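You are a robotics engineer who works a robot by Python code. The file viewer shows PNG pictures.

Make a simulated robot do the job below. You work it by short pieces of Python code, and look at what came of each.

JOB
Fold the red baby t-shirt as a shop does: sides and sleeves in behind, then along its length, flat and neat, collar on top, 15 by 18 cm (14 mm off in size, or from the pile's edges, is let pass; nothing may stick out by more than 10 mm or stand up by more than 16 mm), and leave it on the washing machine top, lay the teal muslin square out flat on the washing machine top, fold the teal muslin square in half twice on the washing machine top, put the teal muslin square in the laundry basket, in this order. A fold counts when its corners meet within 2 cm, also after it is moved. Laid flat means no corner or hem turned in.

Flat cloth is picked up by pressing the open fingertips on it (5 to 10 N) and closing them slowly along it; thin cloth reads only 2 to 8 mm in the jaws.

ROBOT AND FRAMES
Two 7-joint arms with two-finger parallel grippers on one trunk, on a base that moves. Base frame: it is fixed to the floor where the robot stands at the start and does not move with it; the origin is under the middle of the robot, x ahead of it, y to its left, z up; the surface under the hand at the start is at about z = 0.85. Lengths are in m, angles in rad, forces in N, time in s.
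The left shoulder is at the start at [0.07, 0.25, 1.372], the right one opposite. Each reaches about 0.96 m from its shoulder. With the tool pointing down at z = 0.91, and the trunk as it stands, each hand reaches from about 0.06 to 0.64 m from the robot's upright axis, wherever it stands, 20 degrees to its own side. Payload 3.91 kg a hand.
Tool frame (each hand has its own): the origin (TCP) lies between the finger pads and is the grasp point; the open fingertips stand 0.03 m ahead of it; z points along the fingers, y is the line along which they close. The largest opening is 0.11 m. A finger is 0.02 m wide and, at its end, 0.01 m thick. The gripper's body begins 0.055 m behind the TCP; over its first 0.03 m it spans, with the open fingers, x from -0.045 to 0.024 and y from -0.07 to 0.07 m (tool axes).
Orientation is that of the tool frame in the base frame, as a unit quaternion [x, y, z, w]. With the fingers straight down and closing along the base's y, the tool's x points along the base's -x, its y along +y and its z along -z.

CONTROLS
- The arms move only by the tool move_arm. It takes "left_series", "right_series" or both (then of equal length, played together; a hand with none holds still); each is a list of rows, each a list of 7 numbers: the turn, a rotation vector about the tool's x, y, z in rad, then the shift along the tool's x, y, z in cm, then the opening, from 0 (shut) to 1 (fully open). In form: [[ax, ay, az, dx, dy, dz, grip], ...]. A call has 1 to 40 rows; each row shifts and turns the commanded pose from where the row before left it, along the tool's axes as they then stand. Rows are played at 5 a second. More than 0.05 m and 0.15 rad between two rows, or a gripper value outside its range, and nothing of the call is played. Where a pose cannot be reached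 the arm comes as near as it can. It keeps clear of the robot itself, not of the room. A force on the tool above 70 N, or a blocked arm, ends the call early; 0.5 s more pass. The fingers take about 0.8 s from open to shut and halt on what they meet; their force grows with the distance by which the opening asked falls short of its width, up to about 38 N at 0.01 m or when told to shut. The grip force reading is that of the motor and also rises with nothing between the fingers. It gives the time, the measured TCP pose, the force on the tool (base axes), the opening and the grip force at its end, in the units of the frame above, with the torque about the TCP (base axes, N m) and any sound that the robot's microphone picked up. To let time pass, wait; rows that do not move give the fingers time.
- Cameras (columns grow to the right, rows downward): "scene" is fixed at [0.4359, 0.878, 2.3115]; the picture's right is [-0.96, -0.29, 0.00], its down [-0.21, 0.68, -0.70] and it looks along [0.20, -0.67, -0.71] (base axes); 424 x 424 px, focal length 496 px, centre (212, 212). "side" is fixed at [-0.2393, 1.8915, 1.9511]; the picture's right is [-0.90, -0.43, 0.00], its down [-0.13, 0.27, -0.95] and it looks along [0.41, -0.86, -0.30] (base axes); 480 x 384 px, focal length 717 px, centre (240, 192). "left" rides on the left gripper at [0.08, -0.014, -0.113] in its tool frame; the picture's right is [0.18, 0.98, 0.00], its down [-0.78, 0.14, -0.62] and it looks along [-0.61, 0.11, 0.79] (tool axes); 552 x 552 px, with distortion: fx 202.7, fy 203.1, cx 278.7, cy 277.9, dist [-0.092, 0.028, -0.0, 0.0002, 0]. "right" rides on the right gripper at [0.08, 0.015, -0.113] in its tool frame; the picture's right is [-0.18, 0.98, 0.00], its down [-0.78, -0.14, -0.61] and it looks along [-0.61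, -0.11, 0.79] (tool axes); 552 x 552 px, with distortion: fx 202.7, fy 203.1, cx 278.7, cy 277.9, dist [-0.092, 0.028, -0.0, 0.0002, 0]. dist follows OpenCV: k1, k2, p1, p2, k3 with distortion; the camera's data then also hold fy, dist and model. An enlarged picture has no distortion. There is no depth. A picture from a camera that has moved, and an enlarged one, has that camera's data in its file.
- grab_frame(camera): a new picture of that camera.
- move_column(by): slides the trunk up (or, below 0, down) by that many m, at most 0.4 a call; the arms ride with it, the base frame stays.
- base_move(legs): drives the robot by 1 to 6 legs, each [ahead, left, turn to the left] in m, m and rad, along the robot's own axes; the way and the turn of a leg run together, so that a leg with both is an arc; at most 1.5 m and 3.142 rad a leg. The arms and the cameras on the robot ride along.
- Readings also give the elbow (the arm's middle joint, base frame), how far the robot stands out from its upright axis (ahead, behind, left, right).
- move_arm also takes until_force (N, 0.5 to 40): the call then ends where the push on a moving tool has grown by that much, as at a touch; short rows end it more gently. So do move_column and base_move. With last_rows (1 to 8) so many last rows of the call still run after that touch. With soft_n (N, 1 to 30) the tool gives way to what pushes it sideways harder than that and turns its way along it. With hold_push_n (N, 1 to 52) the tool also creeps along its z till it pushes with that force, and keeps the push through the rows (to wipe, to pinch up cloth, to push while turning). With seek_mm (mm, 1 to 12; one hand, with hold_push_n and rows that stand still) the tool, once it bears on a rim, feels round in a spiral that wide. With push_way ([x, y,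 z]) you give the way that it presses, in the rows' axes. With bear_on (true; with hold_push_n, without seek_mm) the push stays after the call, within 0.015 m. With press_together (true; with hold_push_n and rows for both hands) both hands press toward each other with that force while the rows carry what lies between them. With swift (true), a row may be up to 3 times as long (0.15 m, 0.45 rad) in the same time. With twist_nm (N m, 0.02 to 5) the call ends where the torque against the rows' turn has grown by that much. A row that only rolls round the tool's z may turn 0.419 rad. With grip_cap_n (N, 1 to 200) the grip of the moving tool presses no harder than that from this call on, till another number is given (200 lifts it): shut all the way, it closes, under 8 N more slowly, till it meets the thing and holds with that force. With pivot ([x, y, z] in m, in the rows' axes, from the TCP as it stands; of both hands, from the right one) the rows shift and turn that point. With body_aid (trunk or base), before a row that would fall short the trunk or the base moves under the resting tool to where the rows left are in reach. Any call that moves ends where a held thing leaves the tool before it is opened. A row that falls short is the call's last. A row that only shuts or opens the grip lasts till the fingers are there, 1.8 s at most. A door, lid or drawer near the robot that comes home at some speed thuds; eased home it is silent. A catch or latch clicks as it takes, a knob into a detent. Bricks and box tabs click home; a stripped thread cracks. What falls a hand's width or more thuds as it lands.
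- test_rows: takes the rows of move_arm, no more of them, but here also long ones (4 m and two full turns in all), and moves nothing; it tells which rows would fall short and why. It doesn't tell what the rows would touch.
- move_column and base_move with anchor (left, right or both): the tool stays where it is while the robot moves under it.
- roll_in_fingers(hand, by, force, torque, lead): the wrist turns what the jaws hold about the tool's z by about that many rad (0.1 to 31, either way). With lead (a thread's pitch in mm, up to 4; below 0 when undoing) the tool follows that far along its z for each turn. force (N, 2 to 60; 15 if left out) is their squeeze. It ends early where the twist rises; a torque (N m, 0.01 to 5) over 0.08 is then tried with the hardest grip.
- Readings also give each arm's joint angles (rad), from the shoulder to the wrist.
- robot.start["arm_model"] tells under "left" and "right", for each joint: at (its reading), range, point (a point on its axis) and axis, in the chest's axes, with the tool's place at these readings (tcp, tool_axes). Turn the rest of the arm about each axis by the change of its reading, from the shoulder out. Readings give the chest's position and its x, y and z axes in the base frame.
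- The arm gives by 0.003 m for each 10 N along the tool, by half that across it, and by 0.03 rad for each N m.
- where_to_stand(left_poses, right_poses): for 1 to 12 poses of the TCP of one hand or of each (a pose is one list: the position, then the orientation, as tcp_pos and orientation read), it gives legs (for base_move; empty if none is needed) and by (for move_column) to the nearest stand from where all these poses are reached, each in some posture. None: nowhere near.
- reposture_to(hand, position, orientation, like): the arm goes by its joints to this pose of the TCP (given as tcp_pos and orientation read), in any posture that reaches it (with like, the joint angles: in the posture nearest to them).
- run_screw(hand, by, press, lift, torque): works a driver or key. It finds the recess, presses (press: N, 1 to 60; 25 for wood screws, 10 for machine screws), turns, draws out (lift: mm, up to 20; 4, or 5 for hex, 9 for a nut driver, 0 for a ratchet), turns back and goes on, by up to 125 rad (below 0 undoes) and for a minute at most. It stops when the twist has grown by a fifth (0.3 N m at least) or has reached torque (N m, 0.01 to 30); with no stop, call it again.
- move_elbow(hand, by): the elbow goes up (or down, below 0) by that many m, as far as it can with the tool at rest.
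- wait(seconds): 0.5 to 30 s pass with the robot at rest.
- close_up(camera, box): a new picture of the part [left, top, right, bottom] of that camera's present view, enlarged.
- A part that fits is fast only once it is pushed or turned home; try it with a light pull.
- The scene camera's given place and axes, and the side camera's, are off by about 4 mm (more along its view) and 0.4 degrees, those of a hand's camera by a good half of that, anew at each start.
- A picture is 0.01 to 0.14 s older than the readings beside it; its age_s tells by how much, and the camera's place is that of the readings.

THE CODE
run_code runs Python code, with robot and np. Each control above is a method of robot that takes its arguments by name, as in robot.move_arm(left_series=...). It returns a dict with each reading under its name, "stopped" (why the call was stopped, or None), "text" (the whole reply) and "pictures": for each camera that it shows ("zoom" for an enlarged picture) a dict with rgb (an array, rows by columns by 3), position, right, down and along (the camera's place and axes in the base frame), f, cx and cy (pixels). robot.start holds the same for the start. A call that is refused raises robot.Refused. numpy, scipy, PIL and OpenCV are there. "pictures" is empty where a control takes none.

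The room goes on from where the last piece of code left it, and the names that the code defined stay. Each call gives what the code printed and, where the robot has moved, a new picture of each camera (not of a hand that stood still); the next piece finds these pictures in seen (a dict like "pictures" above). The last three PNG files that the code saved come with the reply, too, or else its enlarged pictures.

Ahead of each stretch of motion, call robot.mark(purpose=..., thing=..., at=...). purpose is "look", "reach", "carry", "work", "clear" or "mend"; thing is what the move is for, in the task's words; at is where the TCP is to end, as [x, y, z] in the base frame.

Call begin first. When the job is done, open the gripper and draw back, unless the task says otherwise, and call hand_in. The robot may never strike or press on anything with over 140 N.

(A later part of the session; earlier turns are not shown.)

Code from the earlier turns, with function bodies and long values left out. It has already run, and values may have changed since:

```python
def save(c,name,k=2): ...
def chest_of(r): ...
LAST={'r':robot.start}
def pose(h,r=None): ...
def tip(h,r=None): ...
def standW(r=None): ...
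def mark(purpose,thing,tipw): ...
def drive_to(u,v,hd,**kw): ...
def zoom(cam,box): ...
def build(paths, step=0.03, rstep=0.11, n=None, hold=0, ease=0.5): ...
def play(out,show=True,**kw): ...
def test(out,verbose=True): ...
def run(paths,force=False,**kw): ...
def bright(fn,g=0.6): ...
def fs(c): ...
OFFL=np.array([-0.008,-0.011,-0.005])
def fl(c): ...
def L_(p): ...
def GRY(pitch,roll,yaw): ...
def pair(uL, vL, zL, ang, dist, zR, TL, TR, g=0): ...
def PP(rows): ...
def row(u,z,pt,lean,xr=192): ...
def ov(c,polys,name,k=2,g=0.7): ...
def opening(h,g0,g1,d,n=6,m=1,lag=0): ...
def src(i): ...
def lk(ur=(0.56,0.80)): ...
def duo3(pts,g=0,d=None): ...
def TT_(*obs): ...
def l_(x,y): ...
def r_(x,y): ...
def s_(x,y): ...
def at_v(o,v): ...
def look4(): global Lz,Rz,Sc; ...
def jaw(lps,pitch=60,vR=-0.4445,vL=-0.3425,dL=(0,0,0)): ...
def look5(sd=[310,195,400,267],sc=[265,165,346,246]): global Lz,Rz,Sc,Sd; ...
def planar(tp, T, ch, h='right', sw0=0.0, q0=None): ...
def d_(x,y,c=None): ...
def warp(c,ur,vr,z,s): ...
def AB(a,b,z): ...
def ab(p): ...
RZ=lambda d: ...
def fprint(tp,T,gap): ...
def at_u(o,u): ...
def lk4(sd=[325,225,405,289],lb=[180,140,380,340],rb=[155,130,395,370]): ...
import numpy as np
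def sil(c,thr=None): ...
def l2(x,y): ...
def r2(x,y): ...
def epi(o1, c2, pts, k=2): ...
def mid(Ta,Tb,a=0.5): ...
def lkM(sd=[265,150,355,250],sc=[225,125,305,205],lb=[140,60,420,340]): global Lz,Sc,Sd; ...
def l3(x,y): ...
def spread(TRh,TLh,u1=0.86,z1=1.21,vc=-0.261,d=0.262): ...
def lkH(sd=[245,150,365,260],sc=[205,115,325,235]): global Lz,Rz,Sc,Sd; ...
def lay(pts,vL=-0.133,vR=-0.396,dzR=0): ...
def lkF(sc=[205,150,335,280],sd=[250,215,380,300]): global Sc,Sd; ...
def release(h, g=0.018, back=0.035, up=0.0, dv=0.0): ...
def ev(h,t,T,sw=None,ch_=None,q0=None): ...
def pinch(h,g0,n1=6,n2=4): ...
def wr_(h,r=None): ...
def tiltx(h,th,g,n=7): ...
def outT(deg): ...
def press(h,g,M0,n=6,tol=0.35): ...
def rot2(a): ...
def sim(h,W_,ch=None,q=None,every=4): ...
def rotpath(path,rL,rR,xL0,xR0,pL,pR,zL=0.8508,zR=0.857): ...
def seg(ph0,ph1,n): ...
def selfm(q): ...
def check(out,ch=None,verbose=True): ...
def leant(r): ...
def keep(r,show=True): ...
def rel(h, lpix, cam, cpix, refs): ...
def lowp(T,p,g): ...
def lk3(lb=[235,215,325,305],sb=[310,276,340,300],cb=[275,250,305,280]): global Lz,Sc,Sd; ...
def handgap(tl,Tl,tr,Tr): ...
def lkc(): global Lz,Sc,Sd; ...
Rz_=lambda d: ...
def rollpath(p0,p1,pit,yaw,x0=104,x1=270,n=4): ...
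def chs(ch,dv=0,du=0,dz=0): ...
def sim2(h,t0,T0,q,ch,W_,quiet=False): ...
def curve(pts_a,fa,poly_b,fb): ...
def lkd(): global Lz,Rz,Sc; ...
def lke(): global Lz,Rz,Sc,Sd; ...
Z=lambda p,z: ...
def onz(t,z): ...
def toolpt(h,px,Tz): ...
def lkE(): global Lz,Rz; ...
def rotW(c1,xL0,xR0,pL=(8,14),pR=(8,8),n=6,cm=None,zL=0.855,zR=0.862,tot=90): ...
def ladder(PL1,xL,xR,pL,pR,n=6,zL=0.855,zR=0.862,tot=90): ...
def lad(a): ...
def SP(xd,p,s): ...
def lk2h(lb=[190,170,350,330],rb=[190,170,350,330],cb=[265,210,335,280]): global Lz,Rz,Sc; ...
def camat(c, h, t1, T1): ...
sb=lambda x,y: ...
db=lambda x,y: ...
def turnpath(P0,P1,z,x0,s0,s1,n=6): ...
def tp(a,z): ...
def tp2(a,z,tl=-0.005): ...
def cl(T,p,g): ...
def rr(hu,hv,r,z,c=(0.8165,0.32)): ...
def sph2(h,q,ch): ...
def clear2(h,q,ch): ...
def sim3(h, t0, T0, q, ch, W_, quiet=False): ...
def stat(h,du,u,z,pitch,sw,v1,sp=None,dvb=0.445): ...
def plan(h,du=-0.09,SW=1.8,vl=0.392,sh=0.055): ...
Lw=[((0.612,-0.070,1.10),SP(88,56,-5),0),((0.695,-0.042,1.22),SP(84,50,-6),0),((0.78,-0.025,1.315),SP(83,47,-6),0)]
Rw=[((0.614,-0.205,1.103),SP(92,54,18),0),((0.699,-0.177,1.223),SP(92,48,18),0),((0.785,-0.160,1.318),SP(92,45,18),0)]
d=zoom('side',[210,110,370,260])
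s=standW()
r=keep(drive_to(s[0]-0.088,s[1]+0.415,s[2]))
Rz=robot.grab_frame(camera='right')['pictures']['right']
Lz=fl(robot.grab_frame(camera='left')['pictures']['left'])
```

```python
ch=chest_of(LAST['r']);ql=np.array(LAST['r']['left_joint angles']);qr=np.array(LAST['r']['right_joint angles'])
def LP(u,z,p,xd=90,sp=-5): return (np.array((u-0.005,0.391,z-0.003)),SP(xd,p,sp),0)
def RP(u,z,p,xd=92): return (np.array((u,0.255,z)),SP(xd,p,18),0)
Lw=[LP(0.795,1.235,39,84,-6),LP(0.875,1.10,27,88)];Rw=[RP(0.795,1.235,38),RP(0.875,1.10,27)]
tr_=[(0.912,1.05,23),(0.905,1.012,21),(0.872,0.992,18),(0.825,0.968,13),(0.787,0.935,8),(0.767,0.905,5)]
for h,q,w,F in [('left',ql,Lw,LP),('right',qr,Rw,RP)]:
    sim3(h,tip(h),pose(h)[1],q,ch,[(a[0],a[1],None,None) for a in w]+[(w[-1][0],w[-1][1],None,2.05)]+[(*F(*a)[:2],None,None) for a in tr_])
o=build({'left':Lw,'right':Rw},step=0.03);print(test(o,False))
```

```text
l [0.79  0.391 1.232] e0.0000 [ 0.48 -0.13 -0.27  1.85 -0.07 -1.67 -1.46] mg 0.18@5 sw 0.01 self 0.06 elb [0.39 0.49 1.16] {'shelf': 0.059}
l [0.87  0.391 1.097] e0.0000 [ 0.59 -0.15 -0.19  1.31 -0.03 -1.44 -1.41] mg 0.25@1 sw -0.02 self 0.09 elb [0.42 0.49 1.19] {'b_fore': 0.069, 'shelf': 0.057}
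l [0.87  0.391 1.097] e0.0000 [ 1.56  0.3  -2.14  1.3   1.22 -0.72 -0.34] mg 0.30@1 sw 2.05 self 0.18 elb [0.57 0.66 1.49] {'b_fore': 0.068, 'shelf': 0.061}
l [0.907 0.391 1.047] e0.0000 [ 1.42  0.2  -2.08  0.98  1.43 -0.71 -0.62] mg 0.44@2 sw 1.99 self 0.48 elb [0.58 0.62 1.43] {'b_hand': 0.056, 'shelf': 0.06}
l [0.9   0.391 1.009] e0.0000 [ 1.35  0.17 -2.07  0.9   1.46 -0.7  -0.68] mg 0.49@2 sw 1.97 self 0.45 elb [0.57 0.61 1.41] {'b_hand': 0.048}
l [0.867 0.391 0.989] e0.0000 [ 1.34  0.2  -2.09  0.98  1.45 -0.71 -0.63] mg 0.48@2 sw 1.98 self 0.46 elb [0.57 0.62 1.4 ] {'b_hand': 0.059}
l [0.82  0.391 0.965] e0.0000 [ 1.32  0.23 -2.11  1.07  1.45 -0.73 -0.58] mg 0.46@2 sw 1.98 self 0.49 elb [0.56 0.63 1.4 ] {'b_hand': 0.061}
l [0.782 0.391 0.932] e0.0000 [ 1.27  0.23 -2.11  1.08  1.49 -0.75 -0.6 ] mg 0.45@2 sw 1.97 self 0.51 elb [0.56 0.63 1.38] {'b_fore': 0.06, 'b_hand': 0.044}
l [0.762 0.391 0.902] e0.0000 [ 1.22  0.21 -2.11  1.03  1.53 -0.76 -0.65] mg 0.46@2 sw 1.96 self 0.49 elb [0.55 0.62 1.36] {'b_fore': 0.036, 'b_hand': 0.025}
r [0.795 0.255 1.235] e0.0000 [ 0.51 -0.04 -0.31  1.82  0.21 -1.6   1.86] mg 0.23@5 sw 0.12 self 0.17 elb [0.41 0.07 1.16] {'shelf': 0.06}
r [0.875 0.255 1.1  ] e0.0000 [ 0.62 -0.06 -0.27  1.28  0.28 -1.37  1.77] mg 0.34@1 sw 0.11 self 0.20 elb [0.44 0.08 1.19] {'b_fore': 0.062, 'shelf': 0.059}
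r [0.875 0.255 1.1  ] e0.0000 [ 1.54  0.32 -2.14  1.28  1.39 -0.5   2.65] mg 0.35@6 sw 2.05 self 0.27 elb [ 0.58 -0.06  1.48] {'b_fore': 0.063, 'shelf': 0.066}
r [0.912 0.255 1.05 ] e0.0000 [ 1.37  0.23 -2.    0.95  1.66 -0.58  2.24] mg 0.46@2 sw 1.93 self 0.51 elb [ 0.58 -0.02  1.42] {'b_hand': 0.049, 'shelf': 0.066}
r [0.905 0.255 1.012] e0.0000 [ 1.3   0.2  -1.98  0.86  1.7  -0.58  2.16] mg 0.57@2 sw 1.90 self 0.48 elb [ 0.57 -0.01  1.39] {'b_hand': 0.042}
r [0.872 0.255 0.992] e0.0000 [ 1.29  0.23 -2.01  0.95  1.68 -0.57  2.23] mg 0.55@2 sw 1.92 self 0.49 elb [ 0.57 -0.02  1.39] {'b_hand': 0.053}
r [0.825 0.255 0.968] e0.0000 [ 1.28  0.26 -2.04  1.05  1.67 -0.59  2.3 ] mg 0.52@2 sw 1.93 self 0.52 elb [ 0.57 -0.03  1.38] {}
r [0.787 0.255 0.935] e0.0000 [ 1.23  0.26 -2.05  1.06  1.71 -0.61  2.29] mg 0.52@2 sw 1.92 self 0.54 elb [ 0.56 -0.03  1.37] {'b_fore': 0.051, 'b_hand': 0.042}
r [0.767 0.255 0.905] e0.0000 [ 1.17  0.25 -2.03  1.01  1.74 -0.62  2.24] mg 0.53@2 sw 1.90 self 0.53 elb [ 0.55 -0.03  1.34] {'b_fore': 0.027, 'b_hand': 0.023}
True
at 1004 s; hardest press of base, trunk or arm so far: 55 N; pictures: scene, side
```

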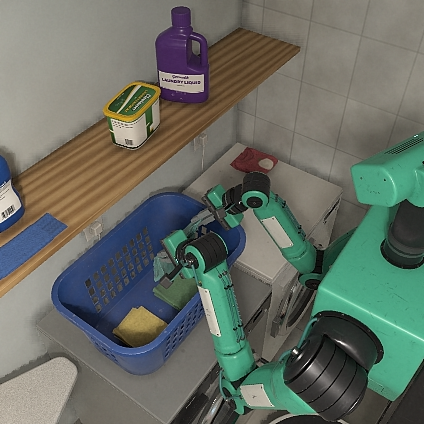

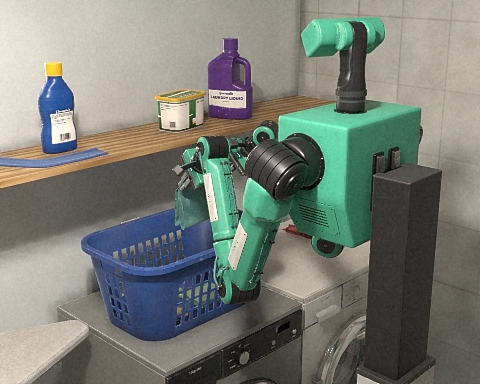

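```python
r=play(o)
r=keep(robot.move_elbow(hand='left',by=0.29))
print(r['text'][:300])
```

```text
t 1007.3 stopped None stand [0.1193 0.2963 0.0156 1.5031]
  left tip [0.8697 0.3887 1.0957] z [ 0.45 -0.09 -0.89] x [ 0.08  1.   -0.06] F [ 0.1 -2.3  0. ] gap 0.0041 gf 38.1
     q [ 0.58 -0.15 -0.19  1.33 -0.03 -1.45 -1.41] elb [0.42  0.487 1.184] sw -0.02 {'shelf': 0.067, 'basket': 0.013}
  right tip [0.8757 0.2551 1.099 ] z [ 0.42  0.31 -0.85] x [-0.16  0.95  0.26] F [-0.1  2.4  0.2] gap 0.0046 gf 37.9
     q [ 0.61 -0.07 -0.26  1.3   0.27 -1.38  1.78] elb [0.436 0.084 1.187] sw 0.09 {'shelf': 0.063, 'basket': 0.009}
t 1010.3 stopped None stand [0.1193 0.2963 0.0156 1.5071]
  left tip [0.8703 0.3897 1.0971] z [ 0.45 -0.09 -0.89] x [ 0.07  1.   -0.06] F [-0.   0.3 -0.5] gap 0.0041 gf 38.1
     q [ 1.51  0.33 -2.06  1.32  1.15 -0.77 -0.34] elb [0.567 0.665 1.475] sw 1.96 {'shelf': 0.067, 'basket': 0.013}
  right tip [0.8748 0.2542 1.0997] z [ 0.42  0.31 -0.85] x [-0.16  0.95  0.26] F [-0.1 -0.3  0.2] gap 0.0046 gf 37.9
     q [ 0.6  -0.06 -0.27  1.3   0.28 -1.37  1.79] elb [0.436 0.08  1.19 ] sw 0.12 {'shelf': 0.063, 'basket': 0.009}
t: 1010.3
left_tcp_pos: [0.9378, 0.092, 1.1237]
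left_orientation: [0.807, 0.541, 0.105, 0.212]
left_wrist_force: [0.1, 0.3, -0.5]
left_moment: [-0.09, -0.08, -0.05]
left_finger_gap: 0.0041
left_grip_force: 38.1
left_joint angles: [1.511, 0.328, -2.065, 1.325, 1.15, -0.771, -0.344]
left_elbow: [0.753
at 1010 s; hardest press of base, trunk or arm so far: 55 N; pictures: scene, right, left, side
```

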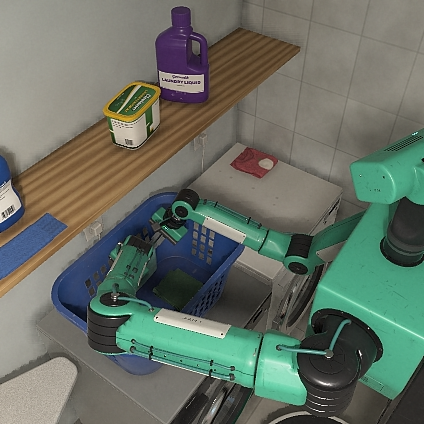

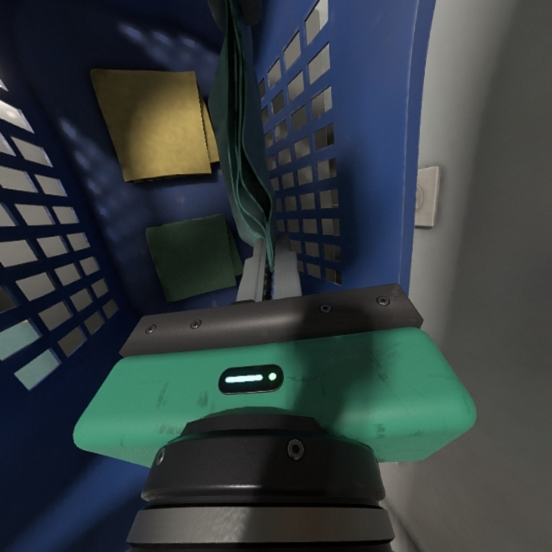

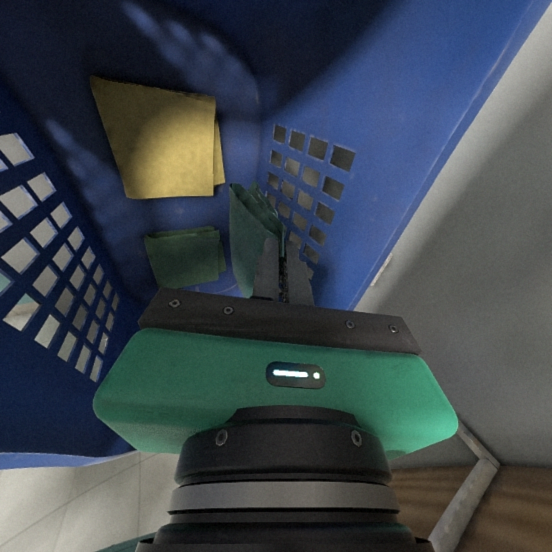

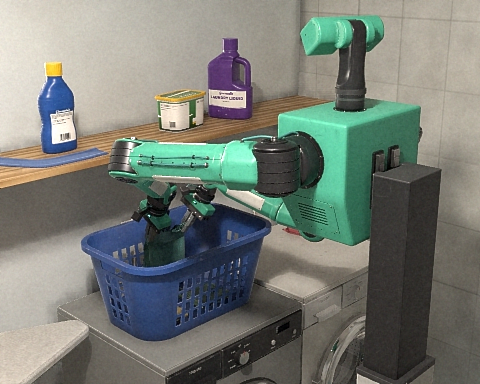

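```python
r=keep(robot.move_elbow(hand='right',by=0.29))
Lz=fl(zoom('left',[120,130,340,350]));save(Lz,'a.png',2);bright('a.png',0.45)
Rz=zoom('right',[100,20,380,300]);save(Rz,'b.png',2);bright('b.png',0.45)
d=zoom('side',[110,190,250,330]);save(d,'c.png',2);bright('c.png',0.5);Sd=fs(d)
```

```text
t 1013.7 stopped None stand [0.1193 0.2963 0.0156 1.503 ]
  left tip [0.8705 0.3896 1.0969] z [ 0.45 -0.09 -0.89] x [ 0.07  1.   -0.06] F [ 0.2  0.1 -0.1] gap 0.0041 gf 38.4
     q [ 1.52  0.33 -2.07  1.34  1.16 -0.77 -0.34] elb [0.568 0.665 1.476] sw 1.97 {'shelf': 0.066, 'basket': 0.014}
  right tip [0.8753 0.2547 1.1   ] z [ 0.42  0.31 -0.85] x [-0.17  0.95  0.26] F [-0.2  0.2  0.1] gap 0.0046 gf 37.8
     q [ 1.56  0.32 -2.15  1.31  1.37 -0.5   2.69] elb [ 0.58  -0.059  1.488] sw 2.06 {'shelf': 0.062, 'basket': 0.01}
at 1014 s; hardest press of base, trunk or arm so far: 55 N; pictures: scene, side, a.png, b.png, c.png
```

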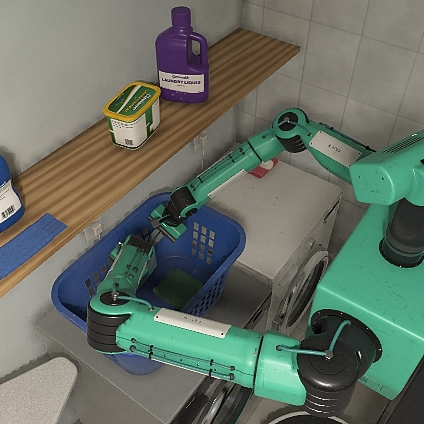

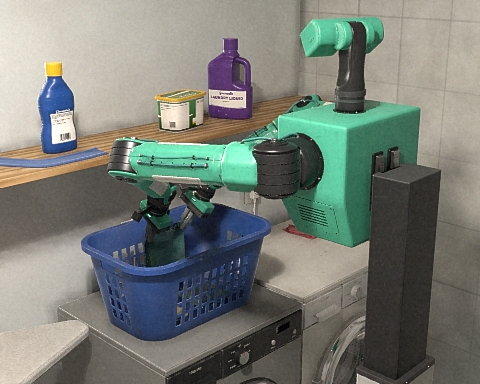

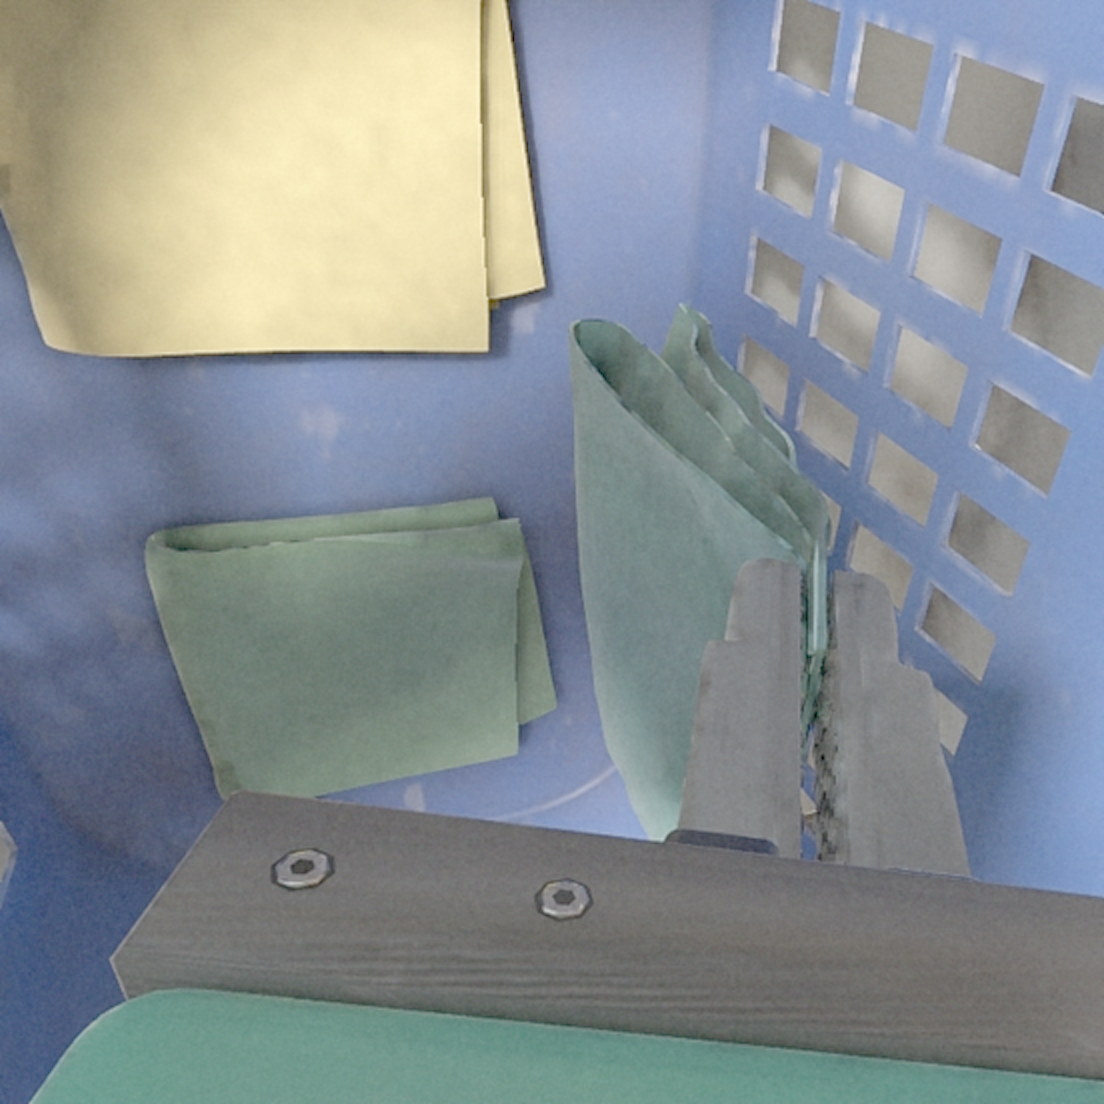

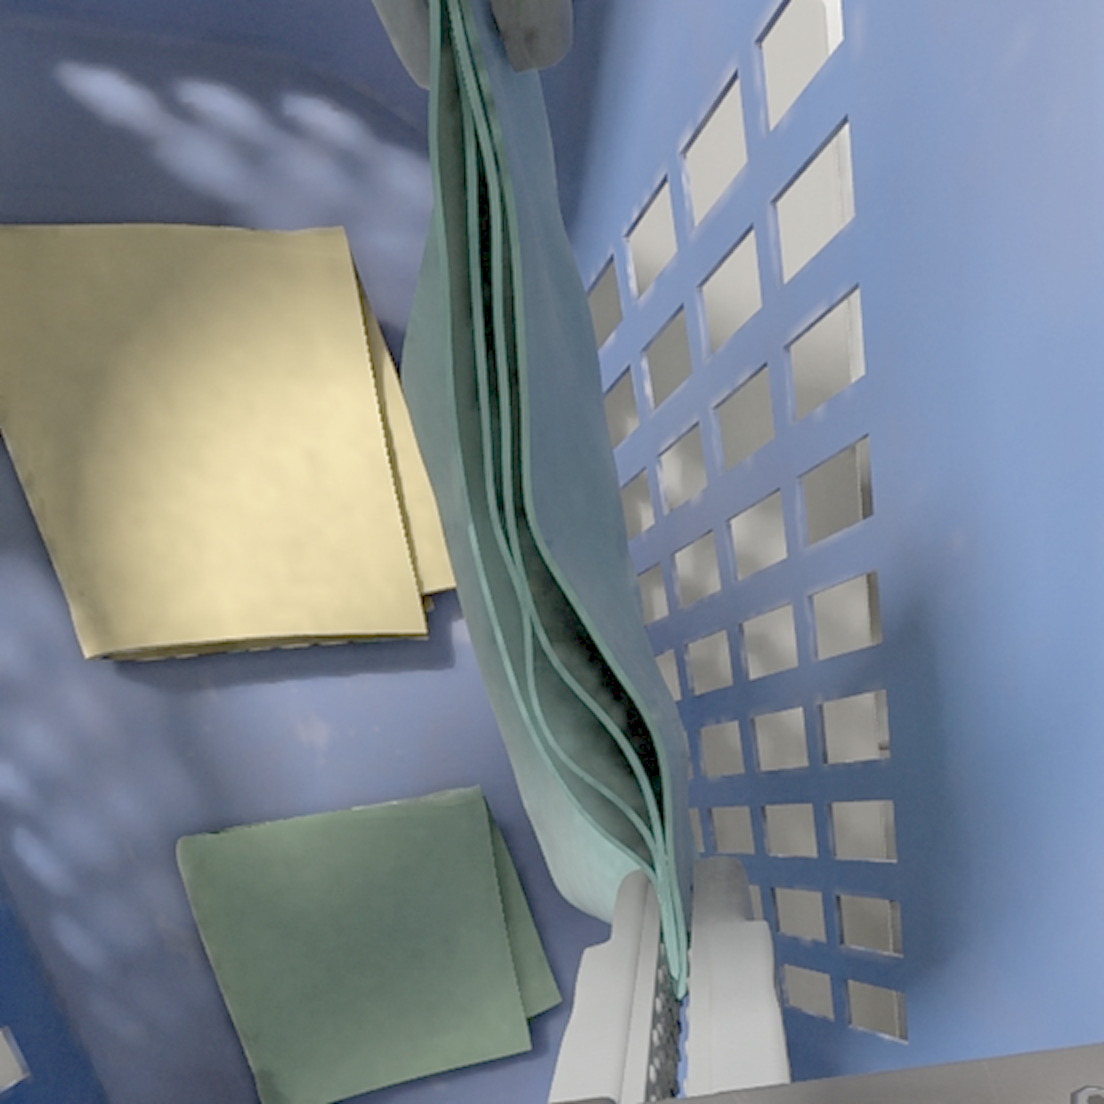

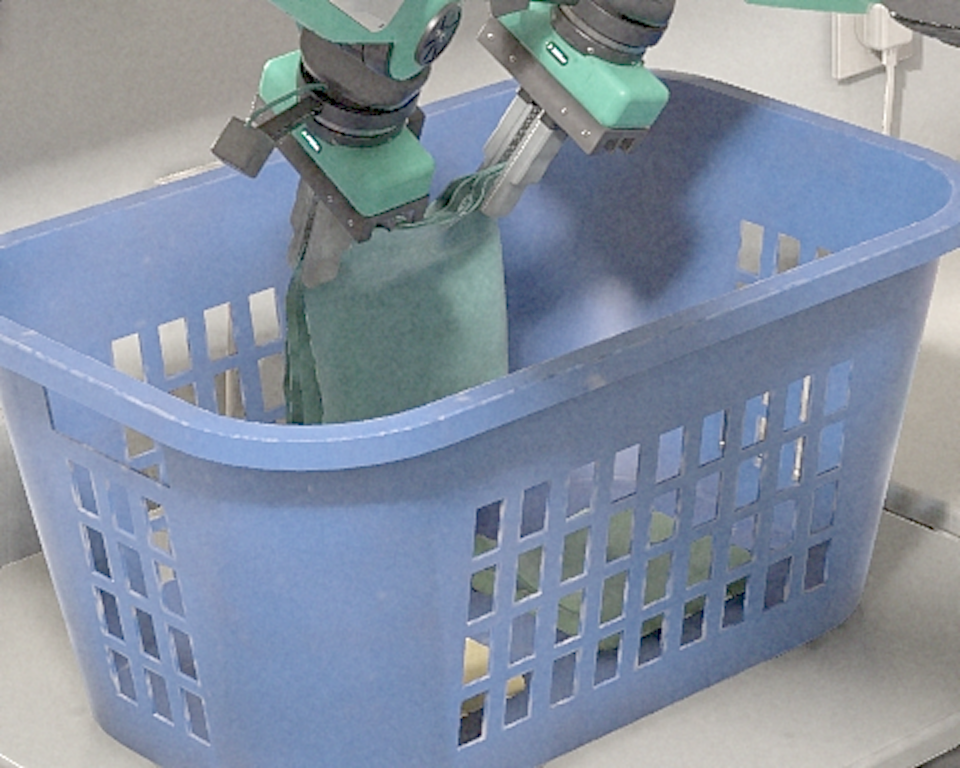

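```python
for nm,a,b in [('Y far-right top',(489,351),(428,636)),('Y far-right low',(545,288),(455,588)),('Y near-right',(47,345),(85,657)),('G far-left top',(519,519),(481,787)),('G far-right top',(517,754),(531,1050)),('G far-right low',(556,707),(561,1003)),('G near-left',(147,548),(178,845)),('floor spot',(322,427),(312,735)),('packet near low-left',(572,327),(402,368))]:
    print(nm,TT_(l2(*a),r2(*b)))
print('far half',onz(l2(683,305),0.955).round(3),'floor edge',onz(l2(705,150),0.858).round(3))
```

```text
Y far-right top (array([0.8661, 0.3521, 0.871 ]), array([9.6, 9.6]))
Y far-right low (array([0.885 , 0.3716, 0.8682]), array([12.1, 12.1]))
Y near-right (array([0.7381, 0.3545, 0.8618]), array([9.3, 9.3]))
G far-left top (array([0.8726, 0.2867, 0.8745]), array([8.8, 8.8]))
G far-right top (array([0.8668, 0.1513, 0.867 ]), array([7.3, 7.3]))
G far-right low (array([0.8892, 0.1701, 0.8588]), array([7.4, 7.4]))
G near-left (array([0.7443, 0.2808, 0.8588]), array([8.6, 8.6]))
floor spot (array([0.8085, 0.3188, 0.8521]), array([9.5, 9.5]))
packet near low-left (array([0.8642, 0.4021, 0.982 ]), array([9.7, 9.7]))
far half [0.914 0.398 0.955] floor edge [0.959 0.415 0.858]
at 1014 s; hardest press of base, trunk or arm so far: 55 N; pictures: none, as the robot has not moved
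```

```python
print('left slot seen by right cam',onz(r2(465,80),1.10).round(4),'own slot',onz(r2(672,868),1.103).round(4),tip('left')-OFFL,tip('right'))
mark('carry','folded teal muslin square into the laundry basket',(0.77,0.325,0.89))
tr_=[(0.910,1.045,23),(0.904,1.004,21),(0.872,0.985,18),(0.828,0.962,13),(0.792,0.928,8)]
Lw=[LP(*a) for a in tr_];Rw=[RP(*a) for a in tr_]
ch=chest_of(LAST['r'])
for h,w in [('left',Lw),('right',Rw)]: sim3(h,tip(h),pose(h)[1],np.array(LAST['r'][h+'_joint angles']),ch,[(a[0],a[1],None,None) for a in w])
o=build({'left':Lw,'right':Rw},step=0.016,hold=1)
if test(o,False): r=play(o)
Lz=fl(zoom('left',[170,120,430,380]));save(Lz,'a.png',2);bright('a.png',0.45)
Rz=zoom('right',[160,0,480,320]);save(Rz,'b.png',2);bright('b.png',0.45)
d=zoom('side',[110,170,290,330]);save(d,'c.png',2);bright('c.png',0.5);Sd=fs(d)
```

```text
left slot seen by right cam [0.8556 0.3855 1.1   ] own slot [0.8683 0.2645 1.103 ] [0.8785 0.4006 1.1019] [0.8753 0.2547 1.1   ]
l [0.905 0.391 1.042] e0.0000 [ 1.39  0.22 -2.02  1.    1.36 -0.74 -0.6 ] mg 0.51@2 sw 1.93 self 0.50 elb [0.57 0.62 1.42] {'b_hand': 0.057, 'shelf': 0.062}
l [0.899 0.391 1.001] e0.0000 [ 1.31  0.18 -2.01  0.9   1.4  -0.72 -0.68] mg 0.55@2 sw 1.91 self 0.46 elb [0.57 0.61 1.39] {'b_hand': 0.047}
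l [0.867 0.391 0.982] e0.0000 [ 1.3   0.21 -2.03  0.98  1.39 -0.73 -0.63] mg 0.54@2 sw 1.92 self 0.48 elb [0.57 0.62 1.39] {'b_hand': 0.059}
l [0.823 0.391 0.959] e0.0000 [ 1.28  0.24 -2.04  1.06  1.4  -0.76 -0.6 ] mg 0.52@2 sw 1.92 self 0.51 elb [0.56 0.63 1.38] {'b_hand': 0.06}
l [0.787 0.391 0.925] e0.0000 [ 1.23  0.24 -2.04  1.05  1.45 -0.78 -0.63] mg 0.52@2 sw 1.90 self 0.52 elb [0.56 0.63 1.36] {'b_fore': 0.057, 'b_hand': 0.048}
r [0.91  0.255 1.045] e0.0000 [ 1.38  0.23 -2.02  0.97  1.65 -0.56  2.27] mg 0.45@2 sw 1.94 self 0.51 elb [ 0.58 -0.02  1.42] {'b_hand': 0.048, 'shelf': 0.067}
r [0.904 0.255 1.004] e0.0000 [ 1.3   0.2  -1.99  0.86  1.7  -0.57  2.17] mg 0.56@2 sw 1.91 self 0.48 elb [ 0.58 -0.01  1.39] {'b_hand': 0.041}
r [0.872 0.255 0.985] e0.0000 [ 1.29  0.22 -2.02  0.94  1.68 -0.56  2.24] mg 0.54@2 sw 1.93 self 0.49 elb [ 0.57 -0.02  1.39] {'b_hand': 0.053}
r [0.828 0.255 0.962] e0.0000 [ 1.28  0.25 -2.05  1.03  1.68 -0.58  2.29] mg 0.52@2 sw 1.94 self 0.52 elb [ 0.57 -0.03  1.38] {}
r [0.792 0.255 0.928] e0.0000 [ 1.22  0.25 -2.04  1.03  1.72 -0.61  2.27] mg 0.52@2 sw 1.92 self 0.53 elb [ 0.56 -0.03  1.36] {'b_fore': 0.05, 'b_hand': 0.046}
t 1018.7 stopped None stand [0.1193 0.2963 0.0156 1.5039]
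  left tip [0.7857 0.3901 0.9258] z [ 0.14 -0.09 -0.99] x [ 0.01  1.   -0.09] F [ 0.1  0.3 -0.3] gap 0.0041 gf 37.8
     q [ 1.24  0.25 -2.05  1.08  1.44 -0.77 -0.6 ] elb [0.553 0.633 1.368] sw 1.91 {'basket': -0.132}
  right tip [0.7918 0.2537 0.9283] z [ 0.13  0.31 -0.94] x [-0.08  0.95  0.3 ] F [-0.   0.9  0.6] gap 0.0046 gf 38.1
     q [ 1.23  0.25 -2.06  1.04  1.71 -0.59  2.29] elb [ 0.562 -0.031  1.365] sw 1.93 {'basket': -0.131}
at 1019 s; hardest press of base, trunk or arm so far: 55 N; pictures: scene, right, left, side, a.png, b.png, c.png
```

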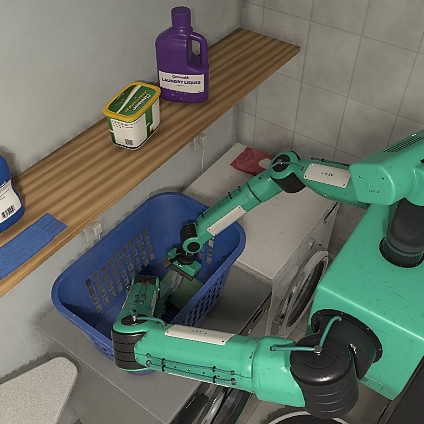

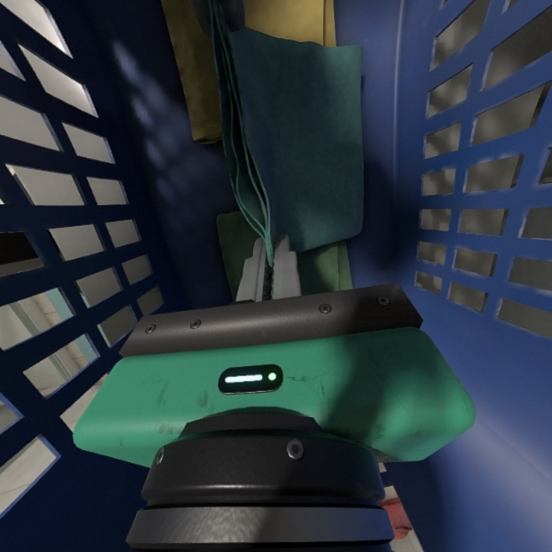

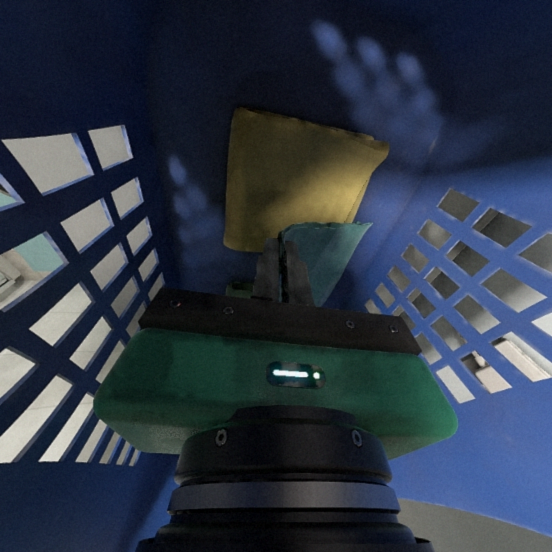

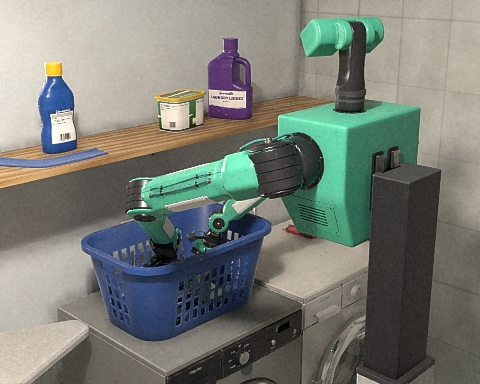

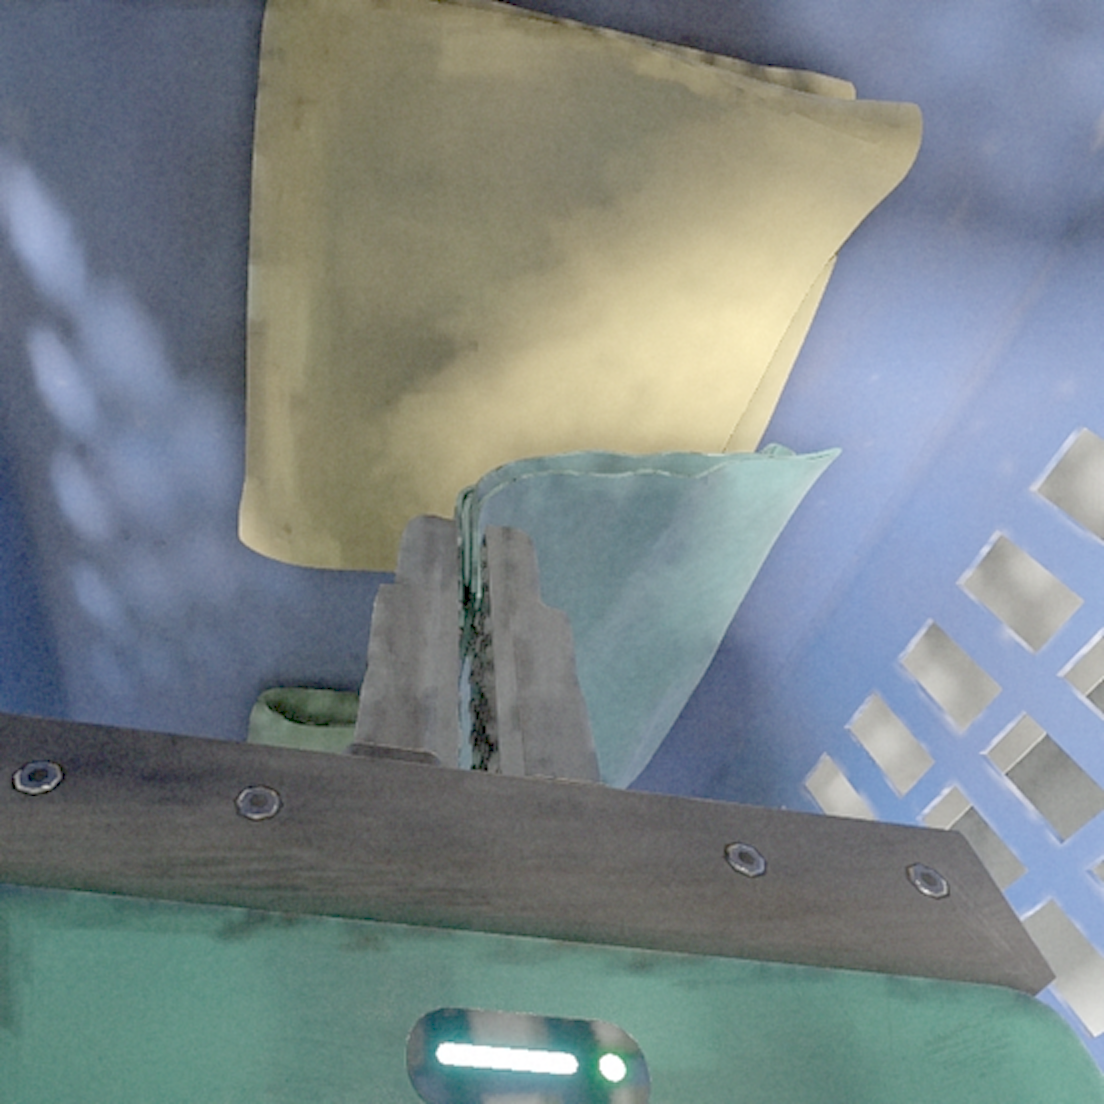

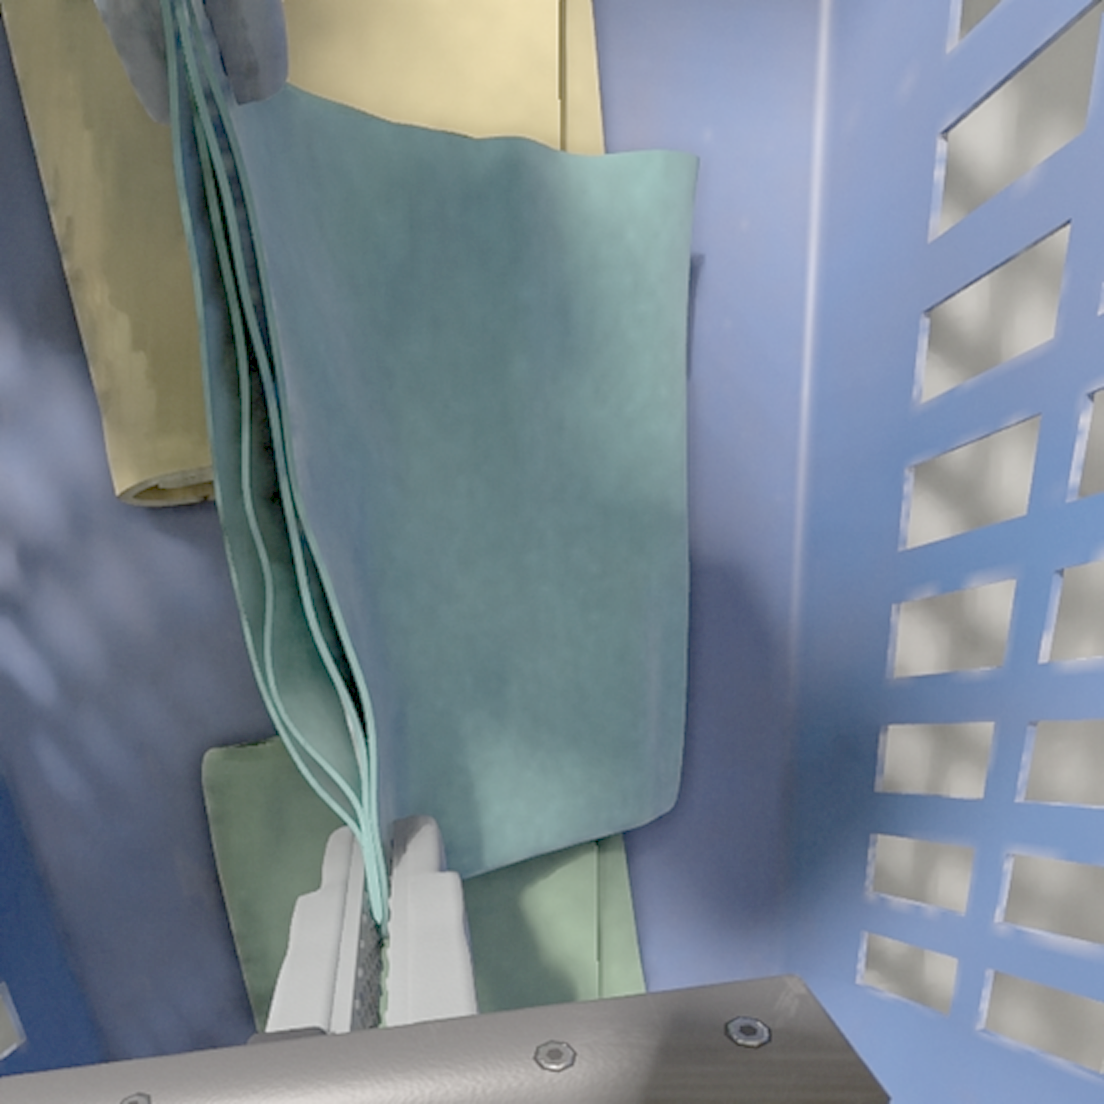

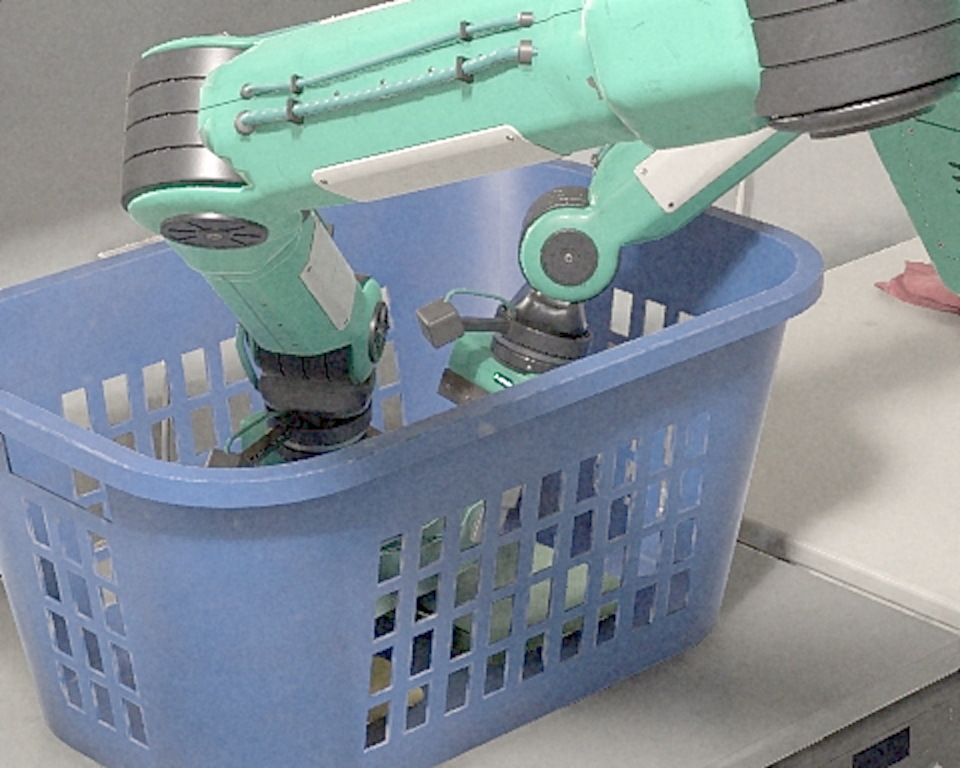

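```python
print('Y near-right',TT_(l2(240,540),r2(117,494)))
print('G near-left',TT_(l2(255,705),r2(203,760)))
print('packet far-left',TT_(l2(840,449),r2(698,157)))
cL=fl(seen['left'])
for z in (0.86,0.87,0.88,0.89):
    a=onz((cL,234,109),z);b=onz((cL,224,246),z);print(z,'Y near edge',a.round(3),b.round(3),'| packet far',onz(r2(698,157),z).round(3),onz(r2(678,810),z).round(3),'Ynr by right',onz(r2(117,494),z).round(3))
print('slot',onz(r2(378,825),0.931).round(4),tip('right'))
```

```text
Y near-right (array([0.7385, 0.3564, 0.8704]), array([7.9, 7.9]))
G near-left (array([0.7436, 0.2845, 0.8659]), array([7.2, 7.2]))
packet far-left (array([0.8974, 0.4099, 0.8792]), array([6.2, 6.2]))
0.86 Y near edge [0.752 0.482 0.86 ] [0.746 0.349 0.86 ] | packet far [0.901 0.418 0.86 ] [0.897 0.244 0.86 ] Ynr by right [0.728 0.359 0.86 ]
0.87 Y near edge [0.753 0.482 0.87 ] [0.747 0.356 0.87 ] | packet far [0.895 0.412 0.87 ] [0.892 0.245 0.87 ] Ynr by right [0.73  0.356 0.87 ]
0.88 Y near edge [0.753 0.483 0.88 ] [0.747 0.363 0.88 ] | packet far [0.89  0.406 0.88 ] [0.887 0.247 0.88 ] Ynr by right [0.733 0.353 0.88 ]
0.89 Y near edge [0.753 0.484 0.89 ] [0.748 0.37  0.89 ] | packet far [0.885 0.401 0.89 ] [0.882 0.249 0.89 ] Ynr by right [0.735 0.349 0.89 ]
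slot [0.787  0.2641 0.931 ] [0.7918 0.2537 0.9283]
at 1019 s; hardest press of base, trunk or arm so far: 55 N; pictures: none, as the robot has not moved
```

```python
Lw=[(np.array((0.776,0.391,0.905)),SP(90,4.5,-5),0),(np.array((0.769,0.391,0.889)),SP(90,2,-5),0)]
Rw=[(np.array((0.777,0.254,0.909)),SP(92,4.5,18),0),(np.array((0.768,0.254,0.894)),SP(92,2,18),0)]
ch=chest_of(LAST['r'])
for h,w in [('left',Lw),('right',Rw)]:
    w2=w+[(w[-1][0]+[-0.010,0,0.002],w[-1][1],0),(w[-1][0]+[-0.012,0,0.03],w[-1][1],0)]
    sim3(h,tip(h),pose(h)[1],np.array(LAST['r'][h+'_joint angles']),ch,[(a[0],a[1],None,None) for a in w2])
o=build({'left':Lw,'right':Rw},step=0.008,hold=1)
if test(o,False): r=play(o)
Lz=fl(zoom('left',[190,150,410,370]));save(Lz,'a.png',2);bright('a.png',0.45)
Rz=zoom('right',[160,0,480,320]);save(Rz,'b.png',2);bright('b.png',0.45)
d=zoom('side',[130,215,250,335]);save(d,'c.png',2);bright('c.png',0.5);Sd=fs(d)
```

```text
l [0.776 0.391 0.905] e0.0000 [ 1.19  0.21 -2.03  0.98  1.52 -0.81 -0.71] mg 0.53@2 sw 1.89 self 0.49 elb [0.55 0.62 1.35] {'b_fore': 0.045, 'b_hand': 0.04}
l [0.769 0.391 0.889] e0.0000 [ 1.15  0.19 -2.01  0.91  1.56 -0.83 -0.78] mg 0.55@2 sw 1.87 self 0.47 elb [0.55 0.61 1.33] {'b_fore': 0.035, 'b_hand': 0.035}
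l [0.759 0.391 0.891] e0.0000 [ 1.16  0.21 -2.02  0.97  1.54 -0.82 -0.73] mg 0.54@2 sw 1.88 self 0.48 elb [0.55 0.62 1.34] {'b_fore': 0.032, 'b_hand': 0.026}
l [0.757 0.391 0.919] e0.0000 [ 1.22  0.25 -2.03  1.07  1.53 -0.85 -0.68] mg 0.54@2 sw 1.88 self 0.51 elb [0.55 0.63 1.36] {'b_fore': 0.041, 'b_hand': 0.027}
r [0.777 0.254 0.909] e0.0000 [ 1.18  0.24 -2.02  0.98  1.78 -0.65  2.2 ] mg 0.53@2 sw 1.89 self 0.52 elb [ 0.56 -0.02  1.34] {'b_fore': 0.036, 'b_hand': 0.034}
r [0.768 0.254 0.894] e0.0000 [ 1.14  0.22 -2.    0.92  1.82 -0.68  2.15] mg 0.55@2 sw 1.87 self 0.50 elb [ 0.55 -0.02  1.33] {'b_fore': 0.025, 'b_hand': 0.027}
r [0.758 0.254 0.896] e0.0000 [ 1.15  0.24 -2.02  0.98  1.79 -0.66  2.2 ] mg 0.54@2 sw 1.89 self 0.51 elb [ 0.55 -0.02  1.34] {'b_fore': 0.022, 'b_hand': 0.017}
r [0.756 0.254 0.924] e0.0000 [ 1.22  0.27 -2.04  1.08  1.77 -0.67  2.27] mg 0.52@2 sw 1.91 self 0.54 elb [ 0.56 -0.04  1.36] {'b_fore': 0.031, 'b_hand': 0.018}
t 1021.2 stopped None stand [0.1193 0.2963 0.0156 1.5039]
  left tip [0.7687 0.3907 0.8888] z [ 0.03 -0.09 -1.  ] x [ 0.    1.   -0.09] F [ 0.2 -0.9 -0.2] gap 0.0041 gf 37.9
     q [ 1.15  0.2  -2.    0.93  1.55 -0.84 -0.77] elb [0.543 0.613 1.335] sw 1.86 {'basket': -0.127}
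  right tip [0.7678 0.255  0.8947] z [ 0.02  0.31 -0.95] x [-0.04  0.95  0.31] F [0.2 1.8 0.3] gap 0.0046 gf 37.8
     q [ 1.14  0.23 -1.99  0.94  1.8  -0.68  2.16] elb [ 0.55  -0.02   1.333] sw 1.86 {'basket': -0.126}
at 1021 s; hardest press of base, trunk or arm so far: 55 N; pictures: scene, right, left, side, a.png, b.png, c.png
```

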